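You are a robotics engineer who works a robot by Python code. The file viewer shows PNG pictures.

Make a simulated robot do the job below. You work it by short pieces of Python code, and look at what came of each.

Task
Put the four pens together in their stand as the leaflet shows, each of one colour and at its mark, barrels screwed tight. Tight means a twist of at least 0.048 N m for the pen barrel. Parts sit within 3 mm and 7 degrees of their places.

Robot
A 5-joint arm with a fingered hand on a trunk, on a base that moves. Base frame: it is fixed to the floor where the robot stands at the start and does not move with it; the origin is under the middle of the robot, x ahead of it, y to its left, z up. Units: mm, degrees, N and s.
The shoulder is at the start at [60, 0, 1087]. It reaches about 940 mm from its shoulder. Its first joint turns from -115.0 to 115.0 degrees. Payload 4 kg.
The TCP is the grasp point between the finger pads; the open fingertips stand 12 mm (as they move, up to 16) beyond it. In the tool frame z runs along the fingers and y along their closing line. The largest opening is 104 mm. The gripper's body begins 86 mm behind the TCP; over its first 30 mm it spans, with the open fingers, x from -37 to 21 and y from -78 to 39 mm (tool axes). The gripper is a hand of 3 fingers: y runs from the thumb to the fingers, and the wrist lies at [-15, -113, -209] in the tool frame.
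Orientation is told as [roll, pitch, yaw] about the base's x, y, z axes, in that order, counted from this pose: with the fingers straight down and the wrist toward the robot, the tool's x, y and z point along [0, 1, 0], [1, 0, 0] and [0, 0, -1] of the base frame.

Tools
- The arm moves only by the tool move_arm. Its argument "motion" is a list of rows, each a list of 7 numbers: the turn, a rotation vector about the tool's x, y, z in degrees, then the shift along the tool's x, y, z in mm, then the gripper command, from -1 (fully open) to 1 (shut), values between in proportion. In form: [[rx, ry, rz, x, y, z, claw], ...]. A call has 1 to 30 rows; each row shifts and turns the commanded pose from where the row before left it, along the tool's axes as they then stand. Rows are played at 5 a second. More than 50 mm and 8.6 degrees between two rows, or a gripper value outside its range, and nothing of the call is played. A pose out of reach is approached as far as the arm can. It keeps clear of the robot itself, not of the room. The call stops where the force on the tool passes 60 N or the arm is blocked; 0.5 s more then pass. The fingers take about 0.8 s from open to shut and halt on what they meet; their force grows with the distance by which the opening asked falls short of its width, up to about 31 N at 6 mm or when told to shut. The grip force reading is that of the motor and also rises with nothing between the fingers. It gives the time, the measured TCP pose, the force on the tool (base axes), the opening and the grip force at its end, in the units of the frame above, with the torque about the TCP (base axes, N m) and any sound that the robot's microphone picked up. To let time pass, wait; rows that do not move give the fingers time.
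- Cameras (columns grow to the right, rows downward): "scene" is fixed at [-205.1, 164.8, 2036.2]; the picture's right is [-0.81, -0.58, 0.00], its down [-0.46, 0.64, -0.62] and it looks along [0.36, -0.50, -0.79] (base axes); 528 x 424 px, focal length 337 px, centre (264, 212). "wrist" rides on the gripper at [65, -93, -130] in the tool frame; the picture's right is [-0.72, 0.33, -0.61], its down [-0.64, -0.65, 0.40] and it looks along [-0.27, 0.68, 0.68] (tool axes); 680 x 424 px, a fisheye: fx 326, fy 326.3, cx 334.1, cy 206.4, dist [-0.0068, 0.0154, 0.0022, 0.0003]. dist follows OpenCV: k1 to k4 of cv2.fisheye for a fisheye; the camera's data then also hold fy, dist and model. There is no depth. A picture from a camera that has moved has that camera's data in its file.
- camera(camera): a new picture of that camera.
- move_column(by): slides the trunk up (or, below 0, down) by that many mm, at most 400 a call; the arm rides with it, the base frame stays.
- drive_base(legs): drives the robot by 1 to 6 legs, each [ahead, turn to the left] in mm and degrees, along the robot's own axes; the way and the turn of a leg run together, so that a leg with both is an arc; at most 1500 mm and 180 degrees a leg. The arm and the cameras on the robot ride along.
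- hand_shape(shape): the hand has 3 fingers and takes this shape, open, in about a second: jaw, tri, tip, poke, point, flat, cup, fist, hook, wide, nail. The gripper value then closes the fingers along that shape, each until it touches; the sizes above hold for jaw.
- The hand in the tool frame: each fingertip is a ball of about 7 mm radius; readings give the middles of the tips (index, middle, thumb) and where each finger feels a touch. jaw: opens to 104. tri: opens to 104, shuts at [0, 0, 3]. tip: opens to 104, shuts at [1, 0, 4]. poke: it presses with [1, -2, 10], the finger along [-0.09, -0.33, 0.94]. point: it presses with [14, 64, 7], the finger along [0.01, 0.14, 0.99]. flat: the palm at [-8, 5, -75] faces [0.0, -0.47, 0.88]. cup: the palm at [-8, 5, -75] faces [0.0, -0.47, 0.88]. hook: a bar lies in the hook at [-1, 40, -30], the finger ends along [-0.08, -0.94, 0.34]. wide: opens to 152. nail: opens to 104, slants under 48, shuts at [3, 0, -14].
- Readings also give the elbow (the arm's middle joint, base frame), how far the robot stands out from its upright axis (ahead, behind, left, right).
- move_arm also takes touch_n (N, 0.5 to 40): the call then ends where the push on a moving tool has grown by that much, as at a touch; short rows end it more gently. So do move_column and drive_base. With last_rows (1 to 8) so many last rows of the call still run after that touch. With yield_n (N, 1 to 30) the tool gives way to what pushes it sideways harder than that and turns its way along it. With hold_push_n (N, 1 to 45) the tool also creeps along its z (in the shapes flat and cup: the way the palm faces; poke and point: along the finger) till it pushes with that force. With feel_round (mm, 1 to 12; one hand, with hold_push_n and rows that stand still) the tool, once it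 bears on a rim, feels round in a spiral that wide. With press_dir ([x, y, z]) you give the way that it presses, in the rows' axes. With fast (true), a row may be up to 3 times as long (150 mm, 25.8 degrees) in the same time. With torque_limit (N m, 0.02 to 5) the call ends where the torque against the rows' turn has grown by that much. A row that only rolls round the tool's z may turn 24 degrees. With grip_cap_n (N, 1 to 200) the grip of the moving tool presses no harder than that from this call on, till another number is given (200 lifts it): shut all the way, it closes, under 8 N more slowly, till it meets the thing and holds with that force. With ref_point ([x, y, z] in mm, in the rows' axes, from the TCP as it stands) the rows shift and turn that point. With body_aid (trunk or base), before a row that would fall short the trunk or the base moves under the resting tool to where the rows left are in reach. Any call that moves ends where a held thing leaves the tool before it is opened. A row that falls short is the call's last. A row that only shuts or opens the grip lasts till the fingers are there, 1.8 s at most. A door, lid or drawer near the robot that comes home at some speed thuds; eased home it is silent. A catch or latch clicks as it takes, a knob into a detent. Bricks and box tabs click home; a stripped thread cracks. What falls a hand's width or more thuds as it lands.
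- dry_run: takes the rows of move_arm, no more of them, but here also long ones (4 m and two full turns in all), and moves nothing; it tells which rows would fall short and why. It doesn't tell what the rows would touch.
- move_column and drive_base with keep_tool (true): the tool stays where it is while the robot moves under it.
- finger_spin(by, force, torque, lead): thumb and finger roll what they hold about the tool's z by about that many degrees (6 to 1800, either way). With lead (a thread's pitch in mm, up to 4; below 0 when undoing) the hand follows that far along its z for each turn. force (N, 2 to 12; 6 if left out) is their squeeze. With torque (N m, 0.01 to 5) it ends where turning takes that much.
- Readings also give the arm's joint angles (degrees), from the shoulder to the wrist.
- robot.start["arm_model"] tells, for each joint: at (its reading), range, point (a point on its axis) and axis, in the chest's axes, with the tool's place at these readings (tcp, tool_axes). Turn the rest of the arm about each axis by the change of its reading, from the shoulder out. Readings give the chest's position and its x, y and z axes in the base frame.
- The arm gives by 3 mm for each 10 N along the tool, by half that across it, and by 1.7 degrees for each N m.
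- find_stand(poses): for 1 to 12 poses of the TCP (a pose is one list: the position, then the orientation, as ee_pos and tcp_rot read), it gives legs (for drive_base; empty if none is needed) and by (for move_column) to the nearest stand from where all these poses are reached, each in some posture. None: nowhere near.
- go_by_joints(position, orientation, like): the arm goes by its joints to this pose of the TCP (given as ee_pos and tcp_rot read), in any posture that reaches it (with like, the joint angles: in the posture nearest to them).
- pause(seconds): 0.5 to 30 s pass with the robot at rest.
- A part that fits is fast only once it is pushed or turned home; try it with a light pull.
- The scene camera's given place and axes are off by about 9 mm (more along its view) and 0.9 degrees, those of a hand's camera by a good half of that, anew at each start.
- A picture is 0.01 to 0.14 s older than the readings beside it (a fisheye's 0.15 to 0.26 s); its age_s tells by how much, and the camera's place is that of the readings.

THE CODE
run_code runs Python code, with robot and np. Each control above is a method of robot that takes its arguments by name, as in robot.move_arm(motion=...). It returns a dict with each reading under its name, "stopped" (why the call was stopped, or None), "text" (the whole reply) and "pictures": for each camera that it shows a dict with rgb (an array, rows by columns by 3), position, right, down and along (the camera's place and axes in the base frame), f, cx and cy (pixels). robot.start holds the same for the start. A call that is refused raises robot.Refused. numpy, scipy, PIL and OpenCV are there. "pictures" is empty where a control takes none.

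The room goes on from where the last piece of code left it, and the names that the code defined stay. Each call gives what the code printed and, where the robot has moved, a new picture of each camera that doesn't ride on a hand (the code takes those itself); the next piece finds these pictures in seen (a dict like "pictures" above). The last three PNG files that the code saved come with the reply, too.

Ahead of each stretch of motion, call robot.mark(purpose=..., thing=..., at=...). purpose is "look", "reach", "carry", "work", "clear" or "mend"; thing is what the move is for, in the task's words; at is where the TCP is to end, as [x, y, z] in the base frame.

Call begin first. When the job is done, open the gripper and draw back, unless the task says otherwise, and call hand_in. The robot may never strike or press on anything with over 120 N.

Request:
begin()

```text
The code runs in /workdir/runs/start0.
time: 0.0
ee_pos: [389.5, -199.7, 1019.3]
tcp_rot: [0.4, 0.0, -34.0]
contact_force: [0.2, 0.6, 0.2]
torque: [-0.01, -0.01, -0.04]
gripper_width: 103.8
finger_force: 0.0
shape: jaw
fingertips: [[6.1, 58.3, 3.4], [-11.2, 59.6, 3.7], [0.4, -59.3, 2.1]]
joint angles: [33.4, -10.4, 0.0, 140.4, 0.0, 13.1, 0.8]
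elbow: [37.9, 14.9, 1430.5]
trunk travel left (down, up): [-600.0, 390.0]
robot x, y, heading: [-1.5, -1.8, 0.2]
stands out: [453.0, 286.0, 326.0, 326.0]
chest position: [0.5, 0.5, 1087.6]
chest axes: [[1.0, 0.0, 0.0], [0.0, 1.0, -0.0001], [0.0, 0.0001, 1.0]]
at 0 s; pictures: scene
```

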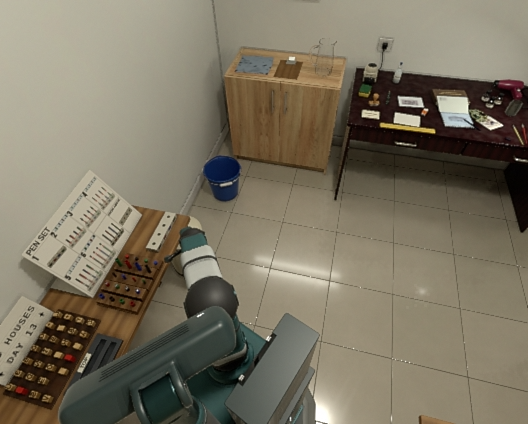

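```python
import numpy as np, cv2, json
from PIL import Image
print({k:(v if k!='pictures' else None) for k,v in robot.start.items()})
r=robot.camera(camera='scene'); p=r['pictures']['scene']
print({k:v for k,v in p.items() if k!='rgb'})
S0=p
Image.fromarray(p['rgb']).crop((0,150,220,424)).resize((220*5,274*5),Image.BICUBIC).save('s.png')
r=robot.camera(camera='wrist'); p=r['pictures']['wrist']
print({k:v for k,v in p.items() if k!='rgb'})
W0=p
Image.fromarray(p['rgb']).resize((1360,848),Image.BICUBIC).save('w.png')
print([m for m in dir(robot) if not m.startswith('_')])
```

```text
{'stopped': None, 'text': 'time: 0.0\nee_pos: [389.5, -199.7, 1019.3]\ntcp_rot: [0.4, 0.0, -34.0]\ncontact_force: [0.2, 0.6, 0.2]\ntorque: [-0.01, -0.01, -0.04]\ngripper_width: 103.8\nfinger_force: 0.0\nshape: jaw\nfingertips: [[6.1, 58.3, 3.4], [-11.2, 59.6, 3.7], [0.4, -59.3, 2.1]]\njoint angles: [33.4, -10.4, 0.0, 140.4, 0.0, 13.1, 0.8]\nelbow: [37.9, 14.9, 1430.5]\ntrunk travel left (down, up): [-600.0, 390.0]\nrobot x, y, heading: [-1.5, -1.8, 0.2]\nstands out: [453.0, 286.0, 326.0, 326.0]\nchest position: [0.5, 0.5, 1087.6]\nchest axes: [[1.0, 0.0, 0.0], [0.0, 1.0, -0.0001], [0.0, 0.0001, 1.0]]', 'time': 0.0, 'ee_pos': [389.5, -199.7, 1019.3], 'tcp_rot': [0.4, 0.0, -34.0], 'contact_force': [0.2, 0.6, 0.2], 'torque': [-0.01, -0.01, -0.04], 'gripper_width': 103.8, 'finger_force': 0.0, 'shape': 'jaw', 'fingertips': [[6.1, 58.3, 3.4], [-11.2, 59.6, 3.7], [0.4, -59.3, 2.1]], 'joint angles': [33.4, -10.4, 0.0, 140.4, 0.0, 13.1, 0.8], 'elbow': [37.9, 14.9, 1430.5], 'trunk travel left (down, up)': [-600.0, 390.0], 'robot x, y, heading': [-1.5, -1.8, 0.2], 'stands out': [453.0, 286.0, 326.0, 326.0], 'chest position': [0.5, 0.5, 1087.6], 'chest axes': [[1.0, 0.0, 0.0], [0.0, 1.0, -0.0001], [0.0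, 0.0001, 1.0]], 'pictures': None, 'arm_model': {'at': [33.42, -10.44, 0.0, 140.38, 0.0, 13.07, 0.78], 'range': [[-112.0, 112.0], [-18.0, 155.0], [0.0, 0.0], [2.0, 147.0], [0.0, 0.0], [-115.0, 115.0], [-172.0, 172.0]], 'point': [[60.0, -0.1, -99.9], [60.0, -0.1, 0.1], [44.6, 10.1, 100.2], [39.3, 13.6, 340.6], [132.0, -47.6, 296.4], [286.3, -149.4, 141.6], [321.5, -172.6, 85.7]], 'axis': [[0.0, 0.0001, -1.0], [0.5508, 0.8346, 0.0], [0.0, 0.0, 0.0], [0.5508, 0.8346, 0.0], [0.0, 0.0, 0.0], [0.5508, 0.8346, 0.0], [0.5022, -0.3314, -0.7987]], 'slides': [False, False, False, False, False, False, False], 'tcp': [389.7, -199.0, -67.5], 'tool_axes': [[0.5598, 0.8286, 0.0083], [0.8286, -0.5599, -0.0002], [0.0045, 0.0069, -1.0]]}}
{'position': array([-205.1,  164.8, 2036.2]), 'right': array([-0.8123, -0.5832,  0.    ]), 'down': array([-0.4579,  0.6377, -0.6194]), 'along': array([ 0.3612, -0.5032, -0.7851]), 'f': 336.7, 'cx': 264.0, 'cy': 212.0, 'age_s': 0.049}
{'position': array([ 349.1,  -93.2, 1151. ]), 'right': array([-0.1344, -0.7826,  0.6077]), 'down': array([-0.8985, -0.1624, -0.4079]), 'along': array([ 0.4179, -0.6009, -0.6814]), 'f': 326.0, 'cx': 334.1, 'cy': 206.4, 'fy': 326.3, 'dist': array([-0.0068,  0.0154,  0.0022,  0.0003]), 'model': 'fisheye', 'age_s': 0.215}
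['Refused', 'start']
at 0 s; pictures: s.png, w.png
```

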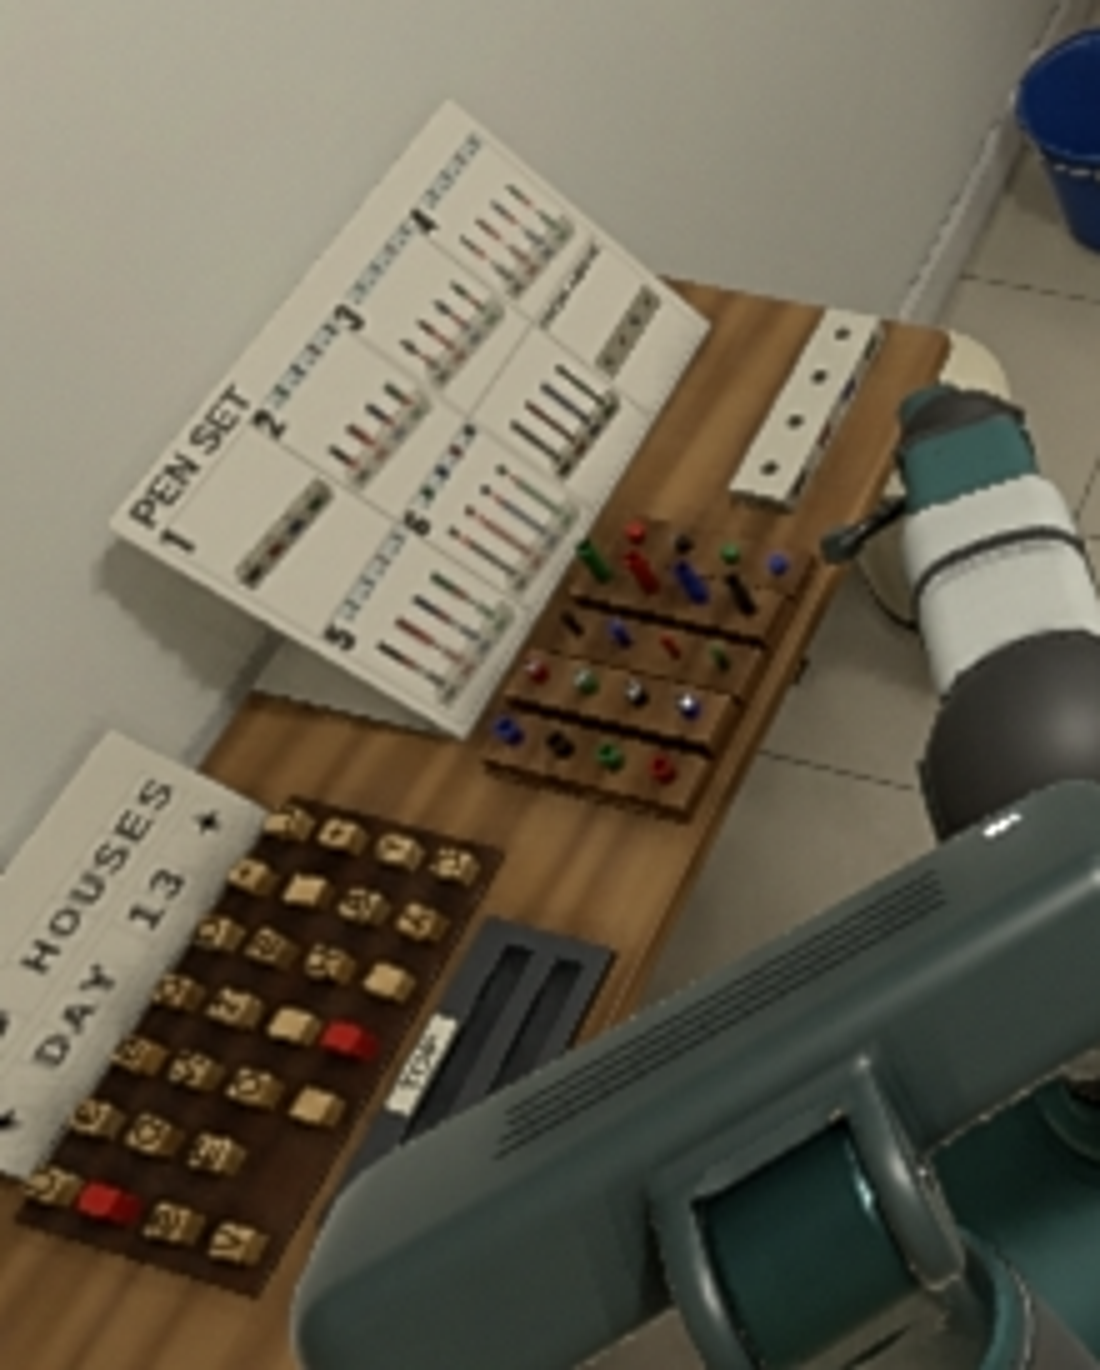

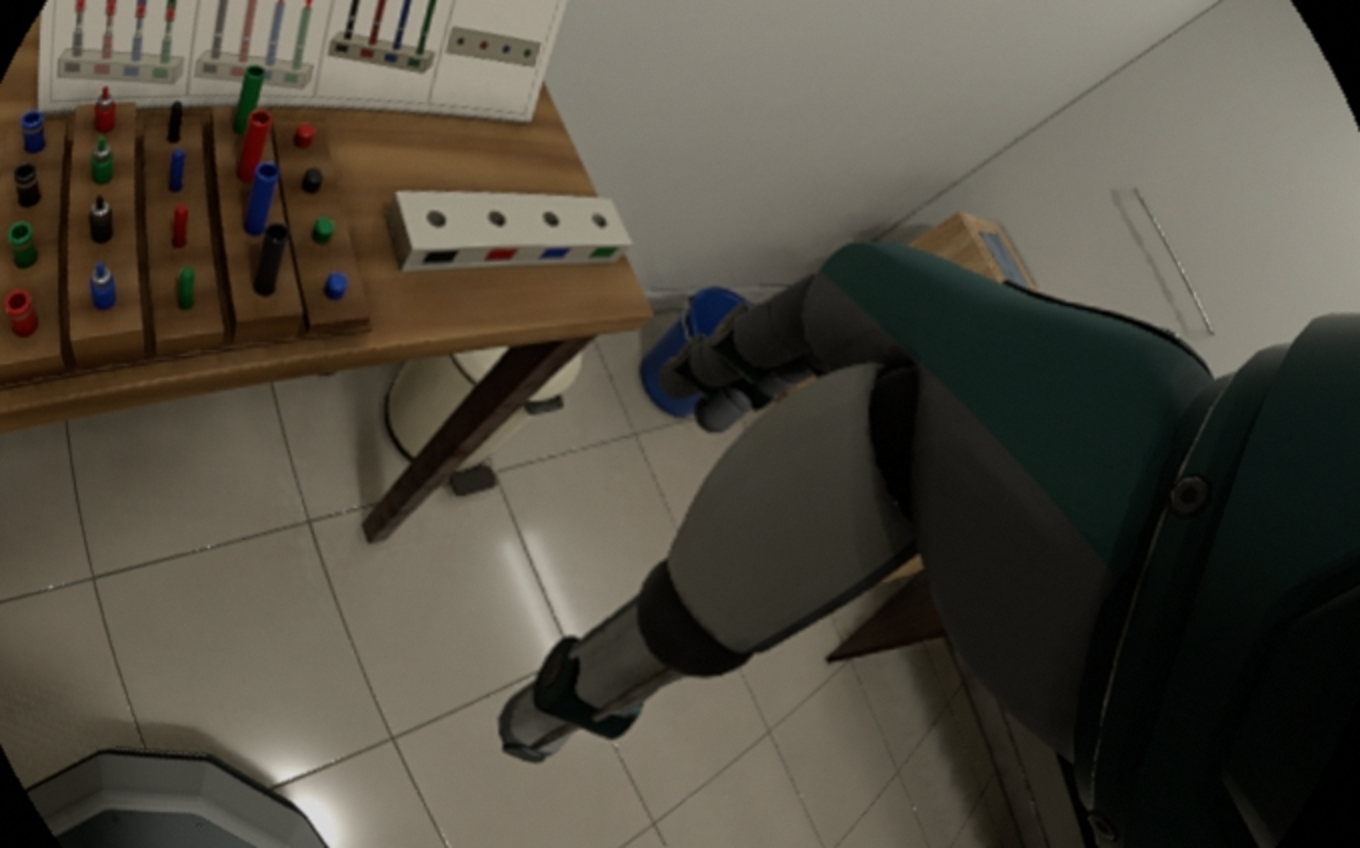

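```python
from scipy.spatial.transform import Rotation as Rot
from scipy.optimize import least_squares
np.set_printoptions(precision=2,suppress=True,linewidth=160)
def camR(p): return np.array([p['right'],p['down'],p['along']],float)
def ray(p,u,v):
    if p.get('model')=='fisheye':
        K=np.array([[p['f'],0,p['cx']],[0,p['fy'],p['cy']],[0,0,1]])
        x=(u-p['cx'])/p['f']; y=(v-p['cy'])/p['fy']; td=np.hypot(x,y); th=td; k=p['dist']
        for _ in range(20):
            th=td/(1+k[0]*th**2+k[1]*th**4+k[2]*th**6+k[3]*th**8)
        d=np.array([np.sin(th)*x/max(td,1e-9),np.sin(th)*y/max(td,1e-9),np.cos(th)])
    else:
        d=np.array([(u-p['cx'])/p['f'],(v-p['cy'])/p['f'],1])
    d=camR(p).T@d
    return np.array(p['position'],float),d/np.linalg.norm(d)
def proj(p,X):
    X=np.atleast_2d(np.array(X,float)); c=(X-np.array(p['position']))@camR(p).T
    if p.get('model')=='fisheye':
        r=np.hypot(c[:,0],c[:,1]); th=np.arctan2(r,c[:,2]); k=p['dist']
        td=th*(1+k[0]*th**2+k[1]*th**4+k[2]*th**6+k[3]*th**8)
        o=np.c_[p['f']*td*c[:,0]/r+p['cx'],p['fy']*td*c[:,1]/r+p['cy']]
    else:
        o=np.c_[p['f']*c[:,0]/c[:,2]+p['cx'],p['f']*c[:,1]/c[:,2]+p['cy']]
    return o[0] if len(o)==1 else o
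def tri(obs):
    A=np.zeros((3,3));b=np.zeros(3);rs=[ray(*o) for o in obs]
    for o,d in rs:
        M=np.eye(3)-np.outer(d,d);A+=M;b+=M@o
    X=np.linalg.solve(A,b)
    return X,np.array([np.linalg.norm(np.cross(X-o,d)) for o,d in rs])
def onz(p,u,v,z):
    o,d=ray(p,u,v); return o+d*(z-o[2])/d[2]
def crop(p,x0,y0,x1,y1,s,name,pts=None,gain=1.0,step=None):
    im=p['rgb'] if isinstance(p,dict) else p
    c=np.clip(im[y0:y1,x0:x1].astype(float)*gain,0,255).astype(np.uint8)
    c=cv2.resize(c,None,fx=s,fy=s,interpolation=cv2.INTER_CUBIC)
    step=step or (10 if s>=6 else 20)
    for x in range((x0//step+1)*step,x1,step):
        X=int((x-x0+.5)*s); cv2.line(c,(X,0),(X,8),(255,255,0),1); cv2.putText(c,str(x),(X-12,20),0,0.38,(255,255,0),1)
    for y in range((y0//step+1)*step,y1,step):
        Y=int((y-y0+.5)*s); cv2.line(c,(0,Y),(8,Y),(255,255,0),1); cv2.putText(c,str(y),(10,Y+4),0,0.38,(255,255,0),1)
    if pts is not None:
        for u,v in np.atleast_2d(pts):
            cv2.drawMarker(c,(int((u-x0+.5)*s),int((v-y0+.5)*s)),(255,0,255),cv2.MARKER_CROSS,9,1)
    Image.fromarray(c).save(name)
crop(W0,0,0,340,212,4,'w.png',gain=1.4)
crop(S0,90,195,200,320,9,'s.png',gain=1.3)
for nm,a,b in [('h1',(153.3,243.2),(217.6,108.8)),('h2',(158.6,233.8),(248,108.8)),('h3',(163.4,224.8),(275,109)),('h4',(168,216),(299.5,109.5)),('redtip',(132,303),(9.5,151)),('blue btn',(155.2,262),(168,141))]:
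    print(nm,tri([(S0,*a),(W0,*b)]))
```

```text
h1 (array([ 564.37, -164.81,  929.28]), array([1.88, 1.88]))
h2 (array([ 601.35, -212.88,  902.96]), array([6.23, 6.23]))
h3 (array([ 641.76, -265.67,  875.37]), array([8.49, 8.49]))
h4 (array([ 675.73, -318.56,  857.33]), array([9.45, 9.45]))
redtip (array([510.09,  35.92, 839.43]), array([14.46, 14.46]))
blue btn (array([ 494.5 , -114.74,  944.21]), array([8., 8.]))
at 0 s; pictures: w.png, s.png
```

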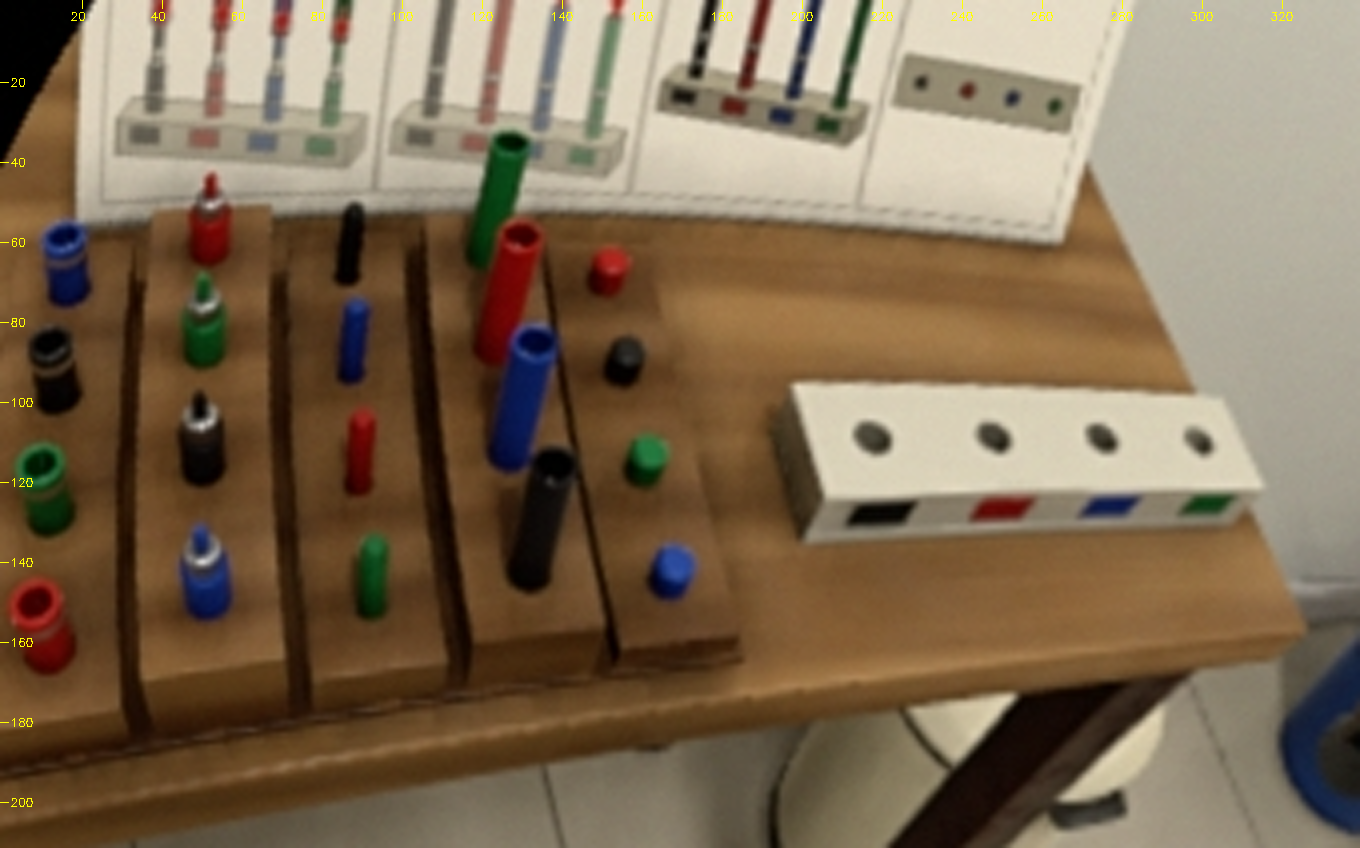

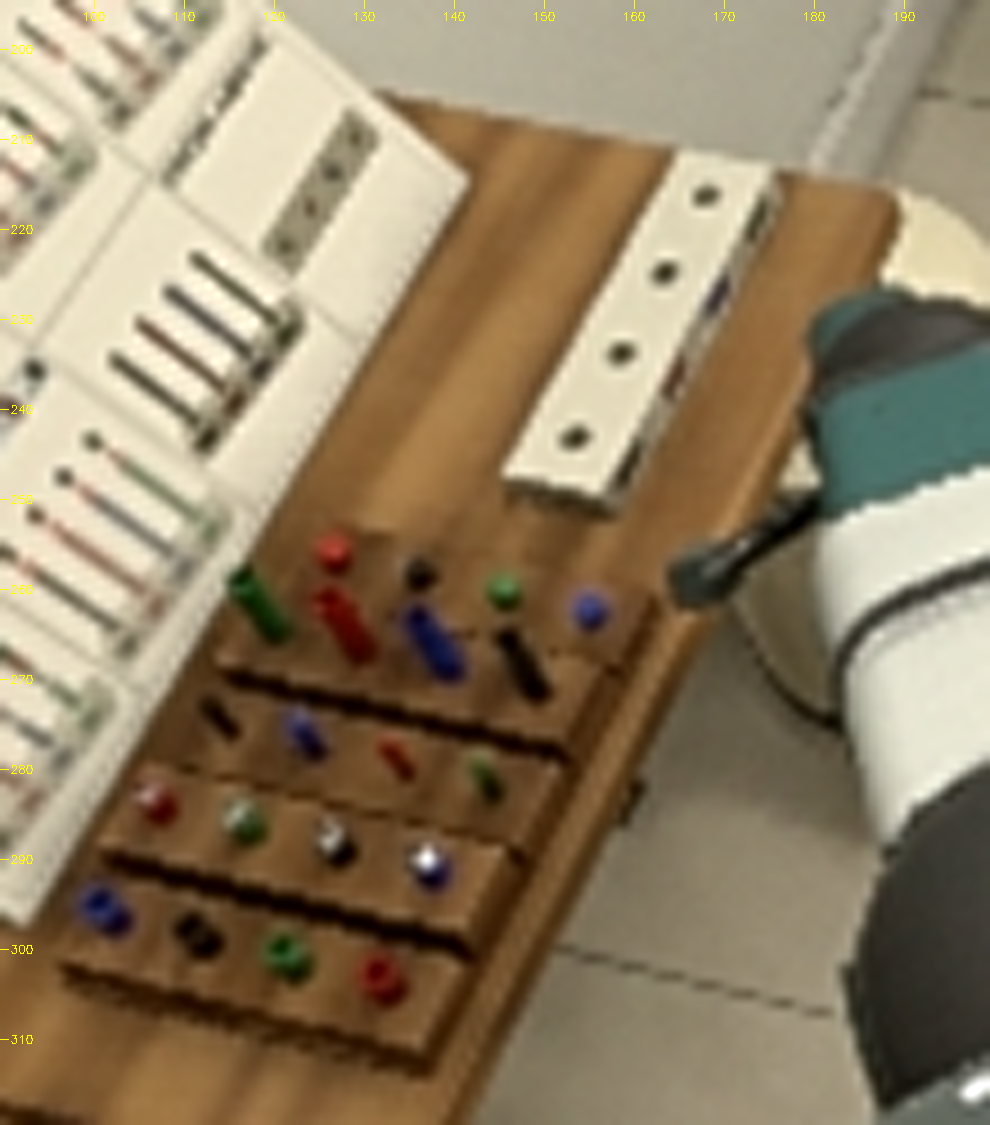

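```python
hs=[(153.4,243.1),(158.5,233.8),(163.3,224.7),(167.9,216.1)]
hw=[(217.7,108.8),(248,108.8),(275,108.8),(299.2,109.5)]
for z in (800,830,860,880,900,920):
    a=np.array([onz(S0,*h,z) for h in hs]); b=np.array([onz(W0,*h,z) for h in hw])
    print(z,a[[0,3],:2].ravel(),np.linalg.norm(np.diff(a,axis=0),axis=1),b[[0,3],:2].ravel(),np.linalg.norm(np.diff(b,axis=0),axis=1))
print(robot.start['arm_model'])
```

```text
800 [ 654.54 -206.11  711.11 -348.27] [50.74 51.52 50.76] [ 689.37 -203.61  748.33 -354.61] [54.01 54.03 54.07]
830 [ 633.67 -197.11  688.88 -335.82] [49.51 50.27 49.53] [ 660.29 -194.18  714.21 -332.27] [49.39 49.41 49.45]
860 [ 612.81 -188.11  666.64 -323.37] [48.28 49.02 48.29] [ 631.2  -184.74  680.08 -309.93] [44.77 44.79 44.83]
880 [ 598.9  -182.11  651.82 -315.07] [47.46 48.18 47.47] [ 611.81 -178.45  657.34 -295.03] [41.7  41.71 41.75]
900 [ 585.   -176.1   637.   -306.77] [46.63 47.35 46.65] [ 592.43 -172.16  634.59 -280.13] [38.62 38.63 38.67]
920 [ 571.09 -170.1   622.17 -298.47] [45.81 46.52 45.83] [ 573.04 -165.87  611.84 -265.24] [35.54 35.56 35.59]
{'at': [33.42, -10.44, 0.0, 140.38, 0.0, 13.07, 0.78], 'range': [[-112.0, 112.0], [-18.0, 155.0], [0.0, 0.0], [2.0, 147.0], [0.0, 0.0], [-115.0, 115.0], [-172.0, 172.0]], 'point': [[60.0, -0.1, -99.9], [60.0, -0.1, 0.1], [44.6, 10.1, 100.2], [39.3, 13.6, 340.6], [132.0, -47.6, 296.4], [286.3, -149.4, 141.6], [321.5, -172.6, 85.7]], 'axis': [[0.0, 0.0001, -1.0], [0.5508, 0.8346, 0.0], [0.0, 0.0, 0.0], [0.5508, 0.8346, 0.0], [0.0, 0.0, 0.0], [0.5508, 0.8346, 0.0], [0.5022, -0.3314, -0.7987]], 'slides': [False, False, False, False, False, False, False], 'tcp': [389.7, -199.0, -67.5], 'tool_axes': [[0.5598, 0.8286, 0.0083], [0.8286, -0.5599, -0.0002], [0.0045, 0.0069, -1.0]]}
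at 0 s; pictures: none, as the robot has not moved
```

```python
def c4(x,y): return (x/4-.5,y/4-.5)
for nm,pt,z in [('table corner',c4(1303,632),800),('table edge L',c4(0,815),800),('table far',c4(1085,165),800),('rack fr',c4(742,660),800),('rack fl',c4(0,772),800),
   ('leaf br',c4(1062,243),802),('leaf bl',c4(77,224),802),('stand bl',c4(806,542),800),('stand tl',c4(826,500),827),('stand tr',c4(1263,490),827),('stand tbl',c4(792,383),827),
   ('A red',c4(37,600),840),('A blue',c4(65,236),840),('B blue',c4(201,530),850),('B red',c4(211,178),850),('C green',c4(374,542),850),('C black',c4(354,208),850),('D black',c4(553,463),880),('D green',c4(511,142),880),('E blue',c4(675,562),825),('E red',c4(611,260),825)]:
    print(nm,onz(W0,*pt,z))
off=np.array([26,3,0])
for nm,pt,z in [('leaf br',(141.5,214.5),802),('leaf bl',(92,297.5),802),('leaf tl',(22,254.5),1000),('leaf tr',(89.5,169.5),1000),('leaf tl',(22,254.5),950),('leaf tr',(89.5,169.5),950)]:
    print(nm,onz(S0,*pt,z)+off)
```

```text
table corner [ 656.47 -399.27  800.  ]
table edge L [486.68  46.89 800.  ]
table far [ 924.31 -298.1   800.  ]
rack fr [ 580.19 -165.4   800.  ]
rack fl [498.4   50.68 800.  ]
leaf br [ 847.08 -284.02  802.  ]
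leaf bl [692.34 107.84 802.  ]
stand bl [ 632.79 -182.81  800.  ]
stand tl [ 630.02 -181.03  827.  ]
stand tr [ 702.16 -365.19  827.  ]
stand tbl [ 677.32 -163.27  827.  ]
A red [527.89  40.55 840.  ]
A blue [649.12  87.28 840.  ]
B blue [551.23  -0.27 850.  ]
B red [676.45  48.03 850.  ]
C green [558.76 -47.77 850.  ]
C black [678.36  -1.68 850.  ]
D black [573.18 -91.02 880.  ]
D green [691.91 -45.91 880.  ]
E blue [ 592.83 -135.22  825.  ]
E red [713.65 -88.95 825.  ]
leaf br [ 841.98 -279.62  802.  ]
leaf bl [685.11 111.04 802.  ]
leaf tl [ 885.85  163.55 1000.  ]
leaf tr [1052.15 -244.74 1000.  ]
leaf tl [937.24 163.35 950.  ]
leaf tr [1111.57 -264.64  950.  ]
at 0 s; pictures: none, as the robot has not moved
```

```python
R0=np.array([[0,1,0],[1,0,0],[0,0,-1]],float).T
def Rof(rpy): return Rot.from_euler('xyz',rpy,degrees=True).as_matrix()@R0
ST=dict(robot.start)
def radyaw(p):
    c=np.array(ST['chest position']); ax=np.array(ST['chest axes'][0]); s=c+60*ax
    d=np.array(p[:2])-s[:2]; return np.degrees(np.arctan2(d[1],d[0])-np.arcsin(15/np.hypot(*d)))
def Rdown(p): return Rof([0,0,radyaw(p)])
Rt=Rof(ST['tcp_rot']); 
CAMp=Rt.T@(W0['position']-np.array(ST['ee_pos'])); CAMR=camR(W0)@Rt
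print(CAMp,CAMR)
def fakecam(p,R=None):
    R=Rdown(p) if R is None else R
    q=dict(W0); q['position']=np.array(p)+R@CAMp; M=CAMR@R.T; q['right'],q['down'],q['along']=M; return q
leaf=np.array([[692,108,802],[847,-284,802],[985,-229,1058],[830,163,1058]],float)
def edge(P,n=8): return np.vstack([np.linspace(P[i],P[(i+1)%len(P)],n) for i in range(len(P))])
ims=[]
for p in [(600,-200,1020),(640,-150,1050),(600,-100,1080),(650,-200,1100),(560,-120,1040),(600,20,1000)]:
    q=fakecam(p); im=W0['rgb'].copy()//2
    cv2.polylines(im,[proj(q,edge(leaf)).astype(np.int32)],True,(255,255,0),1)
    cv2.polylines(im,[proj(q,edge(np.array([[528,40,840],[649,87,840],[714,-89,825],[593,-135,825]]))).astype(np.int32)],True,(255,0,255),1)
    for u in proj(q,np.linspace([660,-194,828],[714,-332,828],4)): cv2.circle(im,tuple(u.astype(int)),3,(0,255,255),1)
    cv2.putText(im,str(p),(10,400),0,0.7,(255,255,255),1); ims.append(im)
Image.fromarray(np.vstack([np.hstack(ims[i:i+2]) for i in (0,2,4)])).save('v.png')
print(radyaw(ST['ee_pos']))
```

```text
[  66.62  -93.05 -131.24] [[-0.72  0.33 -0.61]
 [-0.64 -0.65  0.4 ]
 [-0.27  0.68  0.68]]
-33.55310236473097
at 0 s; pictures: v.png
```

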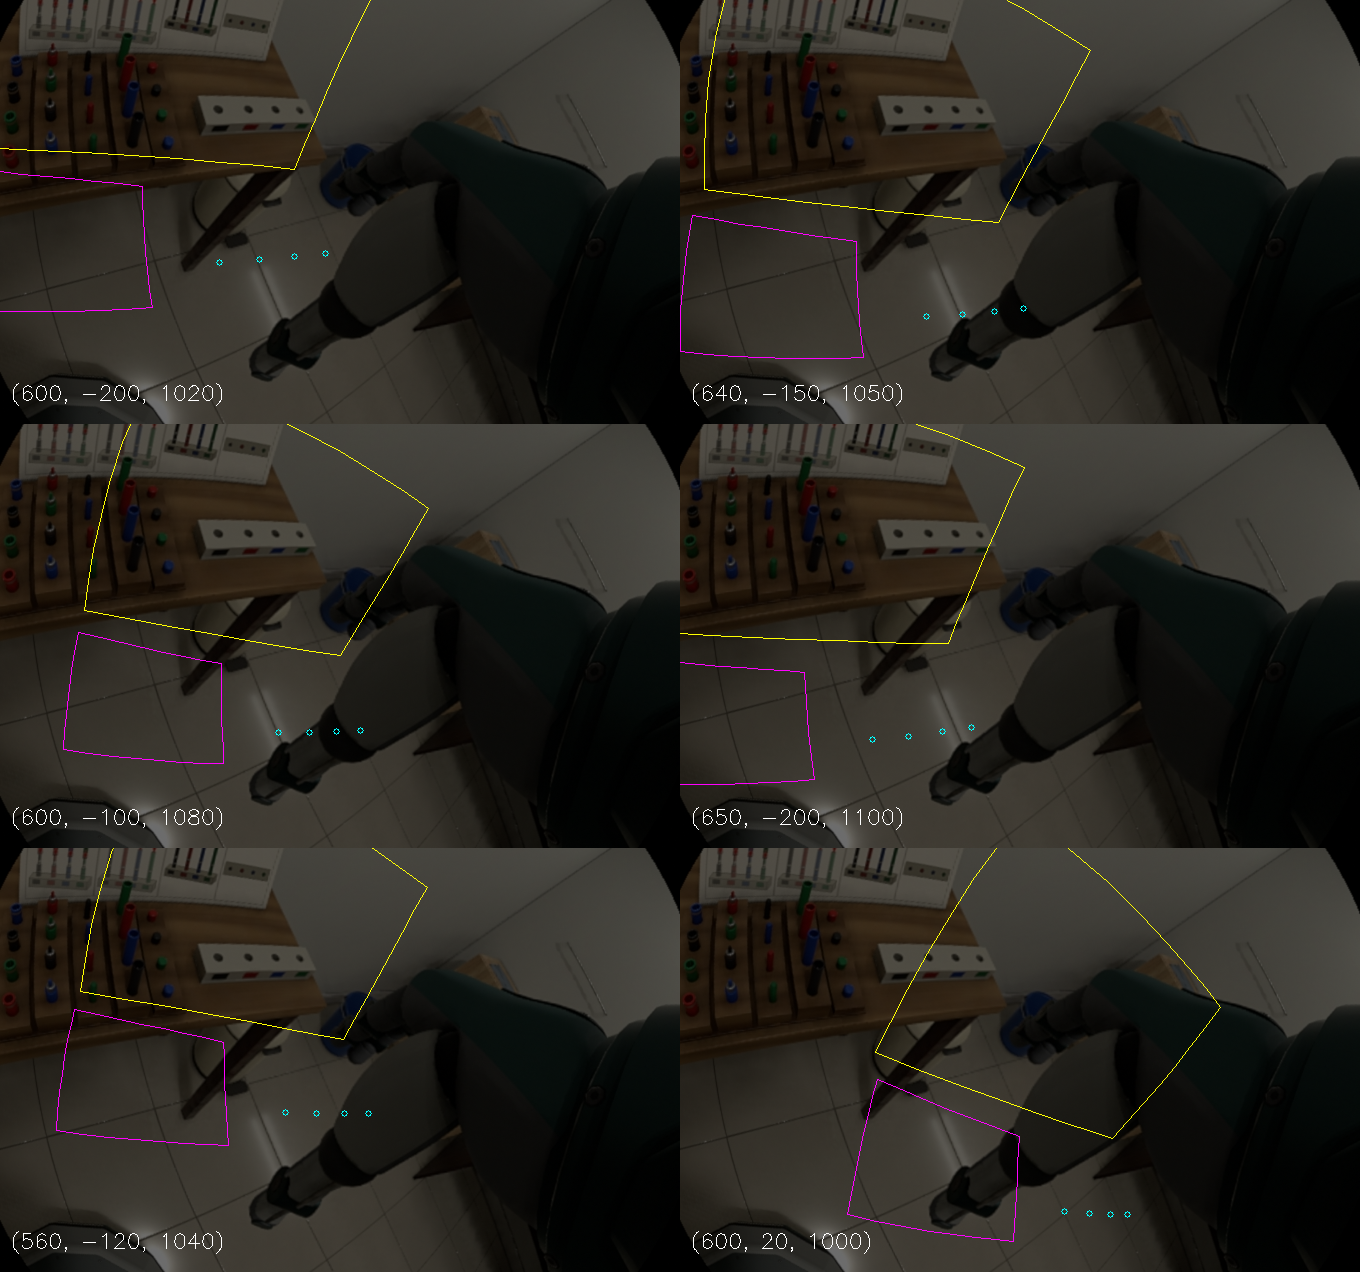

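```python
LOG=[]; PICS=[]
def upd(r):
    global ST
    ST={**ST,**{k:v for k,v in r.items() if k!='pictures'}}; LOG.append(ST); return r
def brief(r=None):
    r=r or ST
    print('t',r['time'],'pos',r['ee_pos'],'rot',r['tcp_rot'],'F',r['contact_force'],'T',r['torque'],'w',r['gripper_width'],'ff',r['finger_force'],'stop',r['stopped'])
def rows_for(pts,claws,p0=None,Rs=None):
    p=np.array(ST['ee_pos'] if p0 is None else p0,float); R=Rof(ST['tcp_rot']) if Rs is None else Rs
    if np.isscalar(claws): claws=[claws]*len(pts)
    rows=[]
    for q,c in zip(pts,claws):
        Rn=Rdown(q); rv=Rot.from_matrix(R.T@Rn).as_rotvec(degrees=True); d=R.T@(np.array(q)-p)
        rows.append([*map(float,rv),*map(float,d),float(c)]); p=np.array(q,float); R=Rn
    return rows
def ease(a,b,vmax=40):
    a=np.array(a,float);b=np.array(b,float);L=np.linalg.norm(b-a);n=max(2,int(np.ceil(1.5*L/vmax)))
    s=np.linspace(0,1,n+1)[1:]; s=3*s**2-2*s**3
    return [a+(b-a)*k for k in s]
def snap(tag='',n=3):
    ims=[]
    for i in range(n):
        r=robot.camera(camera='wrist'); p=r['pictures']['wrist']; ims.append(p['rgb'].astype(float))
    p=dict(p); p['rgb']=np.mean(ims,0).round().astype(np.uint8); p['st']=dict(ST); p['tag']=tag
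    PICS.append(p); return p
W0['st']=dict(robot.start); W0['tag']='start'; PICS.append(W0)
tgt=[600,-120,1045]
rows=rows_for(ease(ST['ee_pos'],tgt),-1)
print(robot.dry_run(motion=rows)['text'])
robot.mark(purpose='look',thing='leaflet and pen parts',at=tgt)
for i,r_ in enumerate(rows): r_[6]=-1+1.2*(i+1)/len(rows)
r=upd(robot.move_arm(motion=rows)); print(r['text'])
W1=snap('leaf')
crop(W1,0,0,400,330,3,'w.png',gain=1.2)
```

```text
every row is in reach
fingertips at the last pose, as now bent (base frame): [[658.0, -128.0, 1043.0], [655.0, -144.0, 1041.0], [543.0, -105.0, 1043.0]]
time: 2.3
ee_pos: [600.9, -119.1, 1045.5]
tcp_rot: [0.3, 0.0, -14.3]
contact_force: [0.4, -0.6, 0.2]
torque: [-0.03, -0.02, 0.0]
gripper_width: 41.9
finger_force: 0.1
shape: jaw
fingertips: [[5.6, 26.7, 4.2], [-11.2, 28.8, 4.3], [-0.9, -28.5, 2.9]]
joint angles: [14.0, 14.0, 0.0, 107.3, 0.0, 21.8, 0.4]
elbow: [173.2, -29.4, 1407.6]
joints allow a turn about the tool's z of: [0.0, 0.0]
trunk travel left (down, up): [-600.0, 390.0]
robot x, y, heading: [-1.5, -1.8, 0.2]
stands out: [663.0, 286.0, 326.0, 326.0]
chest position: [0.4, 0.5, 1087.6]
chest axes: [[1.0, 0.0, 0.0], [0.0, 1.0, -0.0001], [0.0, 0.0001, 1.0]]
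at 2 s; pictures: scene, w.png
```

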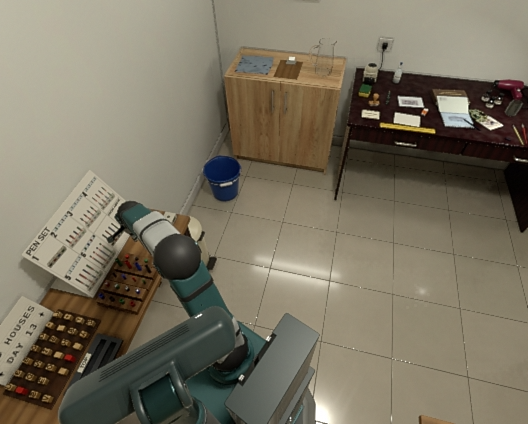

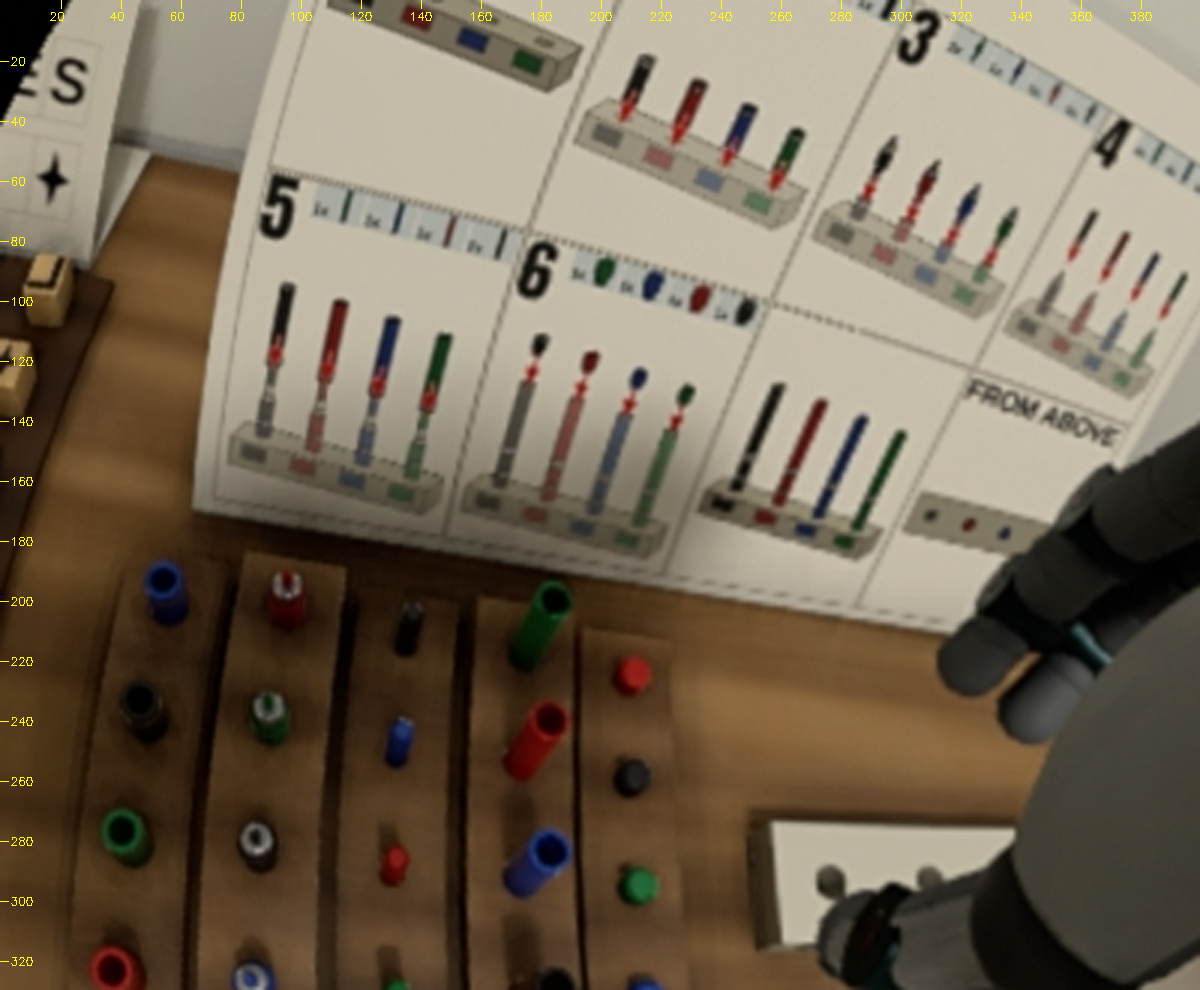

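```python
W1=snap('leaf',8); PICS.pop(-2)
print(tri([(W0,*c4(77,224)),(W1,64,169.5)]))
bl=tri([(W0,*c4(77,224)),(W1,64,169.5)])[0]
nv=np.array([np.cos(np.radians(21.4)),np.sin(np.radians(21.4)),0]); tv=np.array([nv[1],-nv[0],0])
up=nv*np.sin(np.radians(30))+np.array([0,0,np.cos(np.radians(30))])
s=3.4
a,b=np.meshgrid(np.arange(-10,430,1/s),np.arange(300,-5,-1/s))
P=bl+a.reshape(-1,1)*tv+b.reshape(-1,1)*up
uv=proj(W1,P).astype(np.float32).reshape(*a.shape,2)
im=cv2.remap(W1['rgb'],uv[...,0],uv[...,1],cv2.INTER_CUBIC)
Image.fromarray(np.clip(im*1.25,0,255).astype(np.uint8)).save('l.png')
crop(W1,10,175,250,375,6,'w.png',gain=1.9)
```

```text
(array([688.36, 107.32, 805.85]), array([1.63, 1.63]))
at 2 s; pictures: l.png, w.png
```

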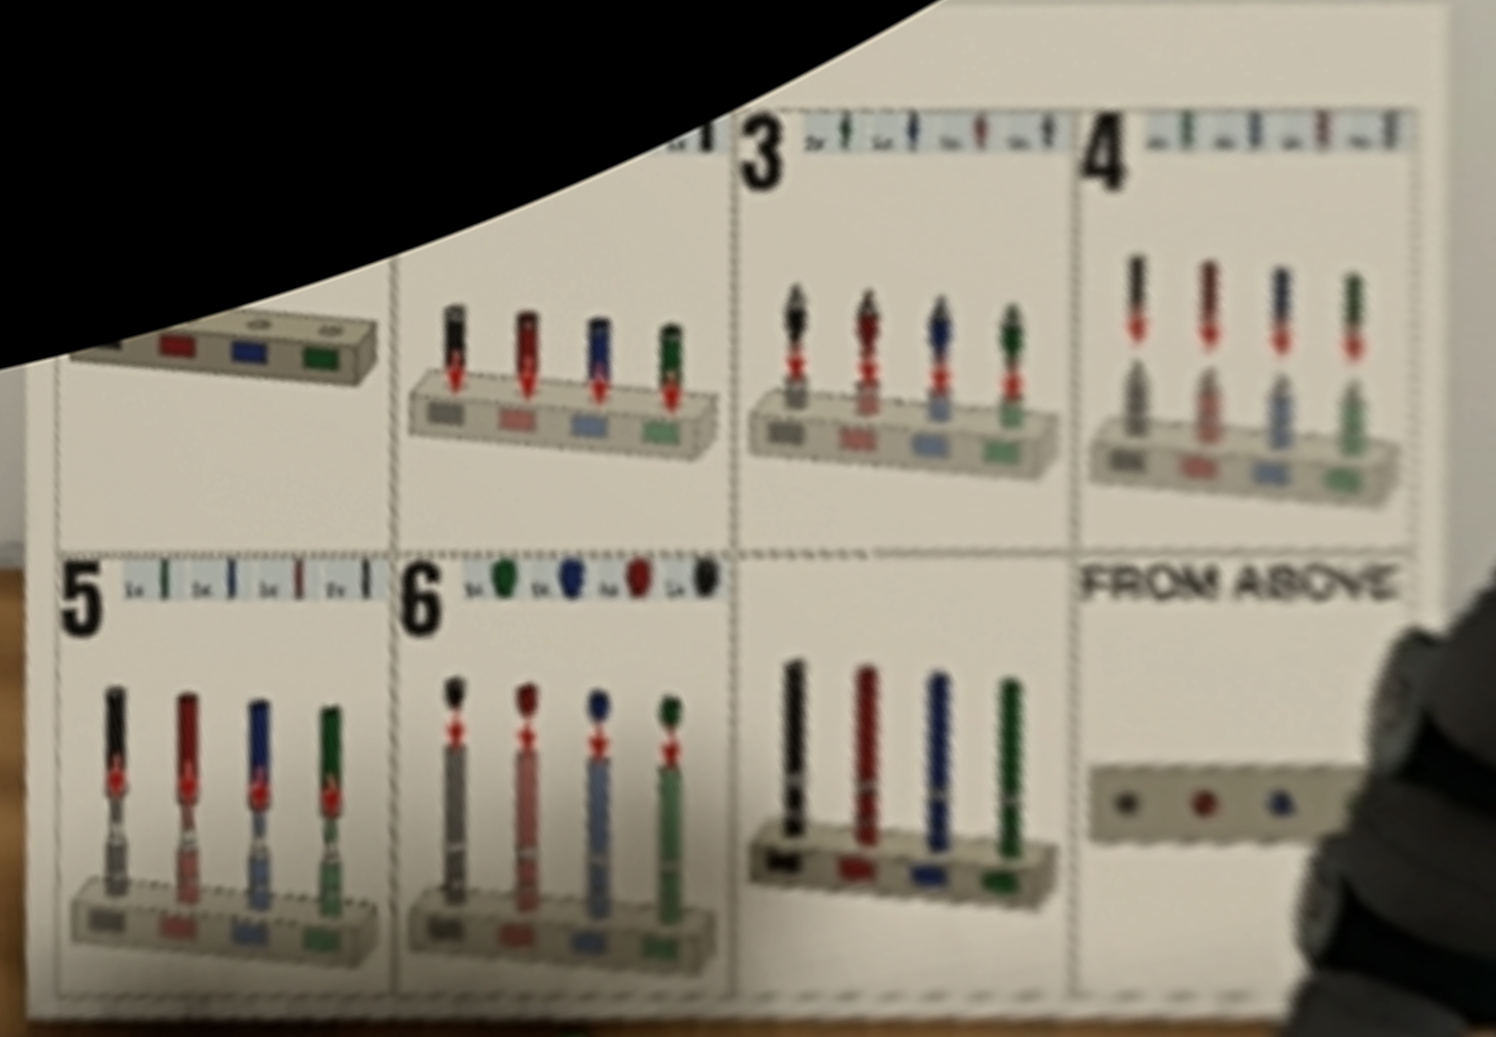

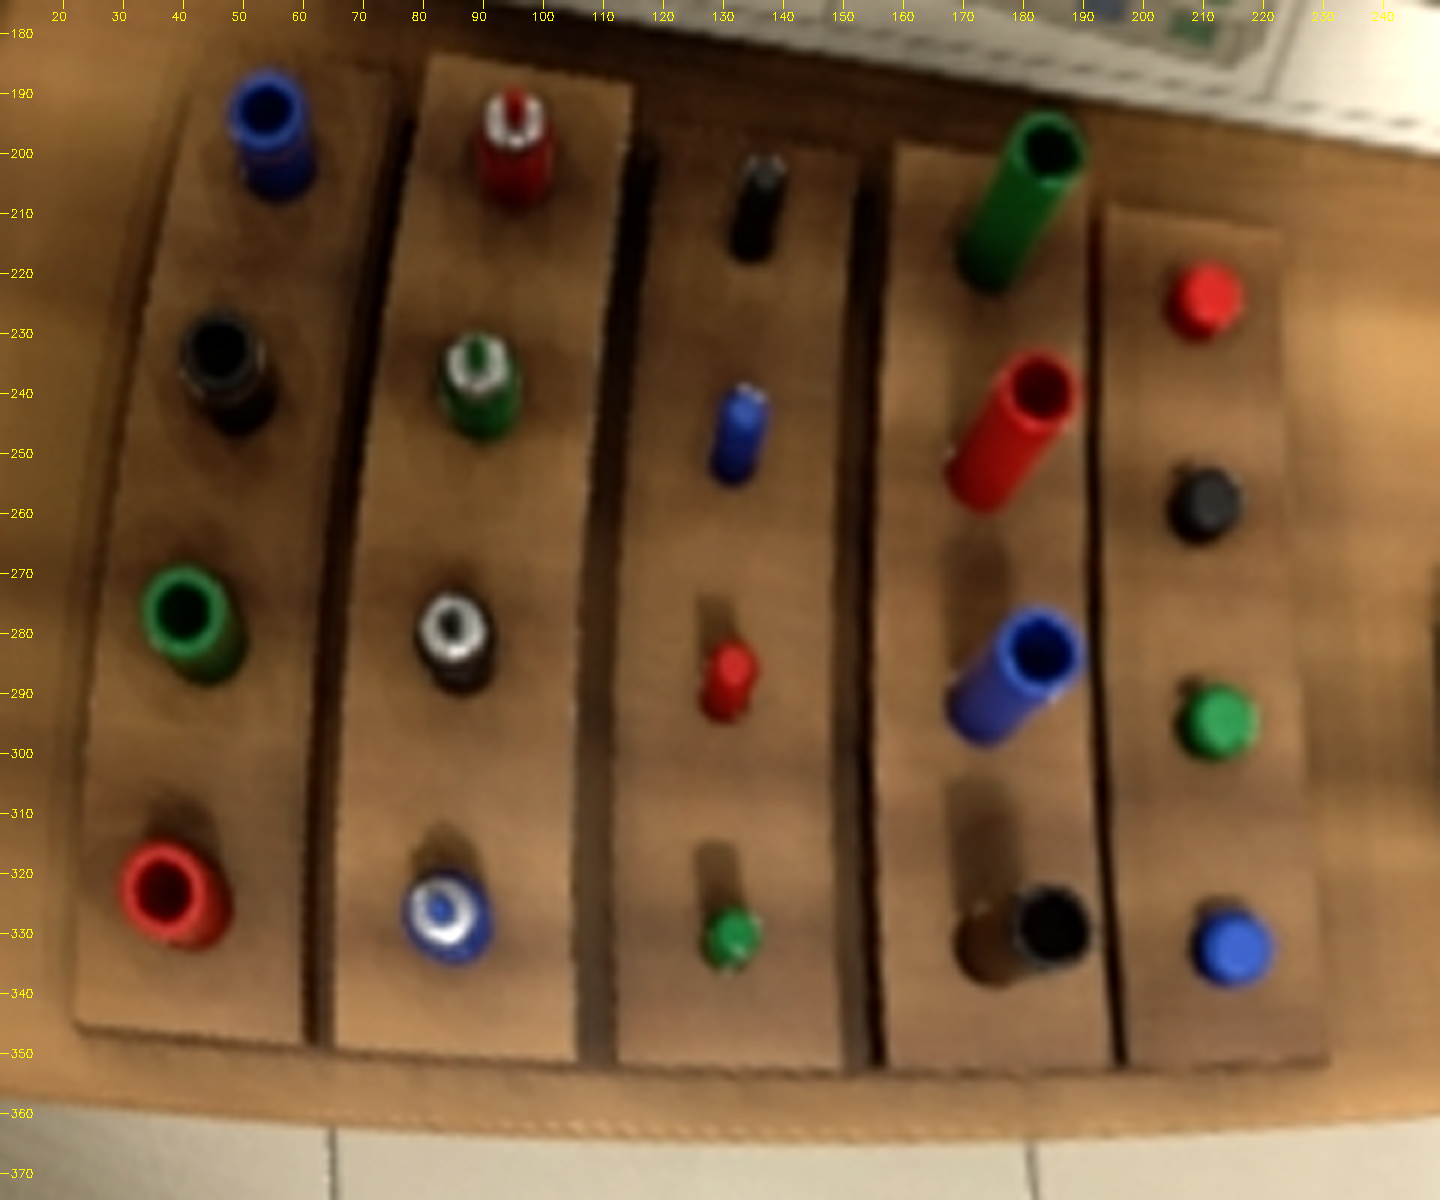

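```python
def c6(x,y): return (10+x/6-.5,175+y/6-.5)
o1={'Ablue':(267,108),'Ablack':(220,349),'Agreen':(185,610),'Ared':(163,889),
'Bred':(515,98),'Bgreen':(477,349),'Bblack':(451,625),'Bblue':(440,910),
'Cblack':(765,174),'Cblue':(746,409),'Cred':(733,665),'Cgreen':(735,933),
'Dgreen':(1048,150),'Dred':(1041,388),'Dblue':(1041,650),'Dblack':(1052,925),
'Ered':(1211,295),'Eblack':(1211,499),'Egreen':(1221,718),'Eblue':(1236,946)}
o0={'Ablue':(65,236),'Ablack':(51,344),'Agreen':(41,463),'Ared':(37,599),
'Bred':(211,179),'Bgreen':(204,279),'Bblack':(200,398),'Bblue':(201,531),
'Cblack':(354,209),'Cblue':(357,305),'Cred':(363,417),'Cgreen':(374,542),
'Dgreen':(511,142),'Dred':(522,235),'Dblue':(535,342),'Dblack':(554,463),
'Ered':(611,260),'Eblack':(626,350),'Egreen':(648,450),'Eblue':(675,562)}
OBS={}
for k in o1:
    OBS[k]=[(W0,*c4(*o0[k])),(W1,*c6(*o1[k]))]
    X,e=tri(OBS[k]); print(k,X,e[0].round(2),'n,t',round(X@nv,1),round(X@tv,1))
print(tri([(W0,217.7,108.8),(W1,831/3-.5,881/3-.5)]))
print(tri([(W0,*c4(792,383)),(W1,769/3-.5,821/3-.5)]))
for nm,a,b in [('Afront',(128,703),(305,1043)),('Bfront',(145,683),(335,1045)),('Bfront2',(283,660),(577,1062)),('Cfront',(312,668),(617,1063)),('Dfront',(470,640),(885,1070)),('Efront',(738,632),(1328,1058))]:
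    print(nm,tri([(W0,*c4(*a)),(W1,*c6(*b))]))
crop(W1,220,190,400,400,6,'w.png',gain=1.4)
```

```text
Ablue [643.31  86.14 845.78] 2.12 n,t 630.4 154.5
Ablack [603.58  71.04 844.77] 2.02 n,t 587.9 154.1
Agreen [563.8   55.51 845.6 ] 1.95 n,t 545.2 154.0
Ared [524.03  40.1  846.41] 2.17 n,t 502.5 153.9
Bred [660.45  43.3  863.94] 2.02 n,t 630.7 200.7
Bgreen [619.25  27.19 865.91] 1.97 n,t 586.5 200.6
Bblack [578.96  11.62 865.88] 1.94 n,t 543.3 200.4
Bblue [539.93  -3.27 865.64] 1.98 n,t 501.5 200.1
Cblack [677.33   0.1  849.9 ] 2.03 n,t 630.7 247.0
Cblue [636.8  -15.7  851.14] 1.96 n,t 587.2 247.0
Cred [596.5  -30.97 851.28] 2.12 n,t 544.1 246.5
Cgreen [556.7  -46.16 851.96] 2.01 n,t 501.5 246.1
Dgreen [693.26 -43.74 878.12] 2.03 n,t 629.5 293.7
Dred [653.76 -59.28 877.76] 2.09 n,t 587.1 293.7
Dblue [613.51 -74.42 877.91] 1.99 n,t 544.1 293.1
Dblack [573.69 -89.41 878.39] 1.98 n,t 501.5 292.6
Ered [709.55 -87.34 827.76] 1.78 n,t 628.8 340.2
Eblack [ 670.25 -102.02  826.75] 1.84 n,t 586.8 339.5
Egreen [ 630.5  -117.51  826.74] 1.98 n,t 544.2 339.5
Eblue [ 590.69 -132.87  826.43] 2.26 n,t 501.5 339.2
(array([ 662.54, -193.42,  826.39]), array([1.89, 1.89]))
(array([ 676.56, -161.04,  826.2 ]), array([2.47, 2.47]))
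Afront (array([512.16,  13.58, 824.99]), array([2.53, 2.53]))
Bfront (array([514.29,   7.92, 833.31]), array([2.43, 2.43]))
Bfront2 (array([527.96, -28.69, 834.32]), array([1.48, 1.48]))
Cfront (array([530.69, -35.45, 828.06]), array([2.1, 2.1]))
Dfront (array([546.62, -77.75, 831.43]), array([1.89, 1.89]))
Efront (array([ 577.46, -157.84,  817.48]), array([1.7, 1.7]))
at 2 s; pictures: w.png
```

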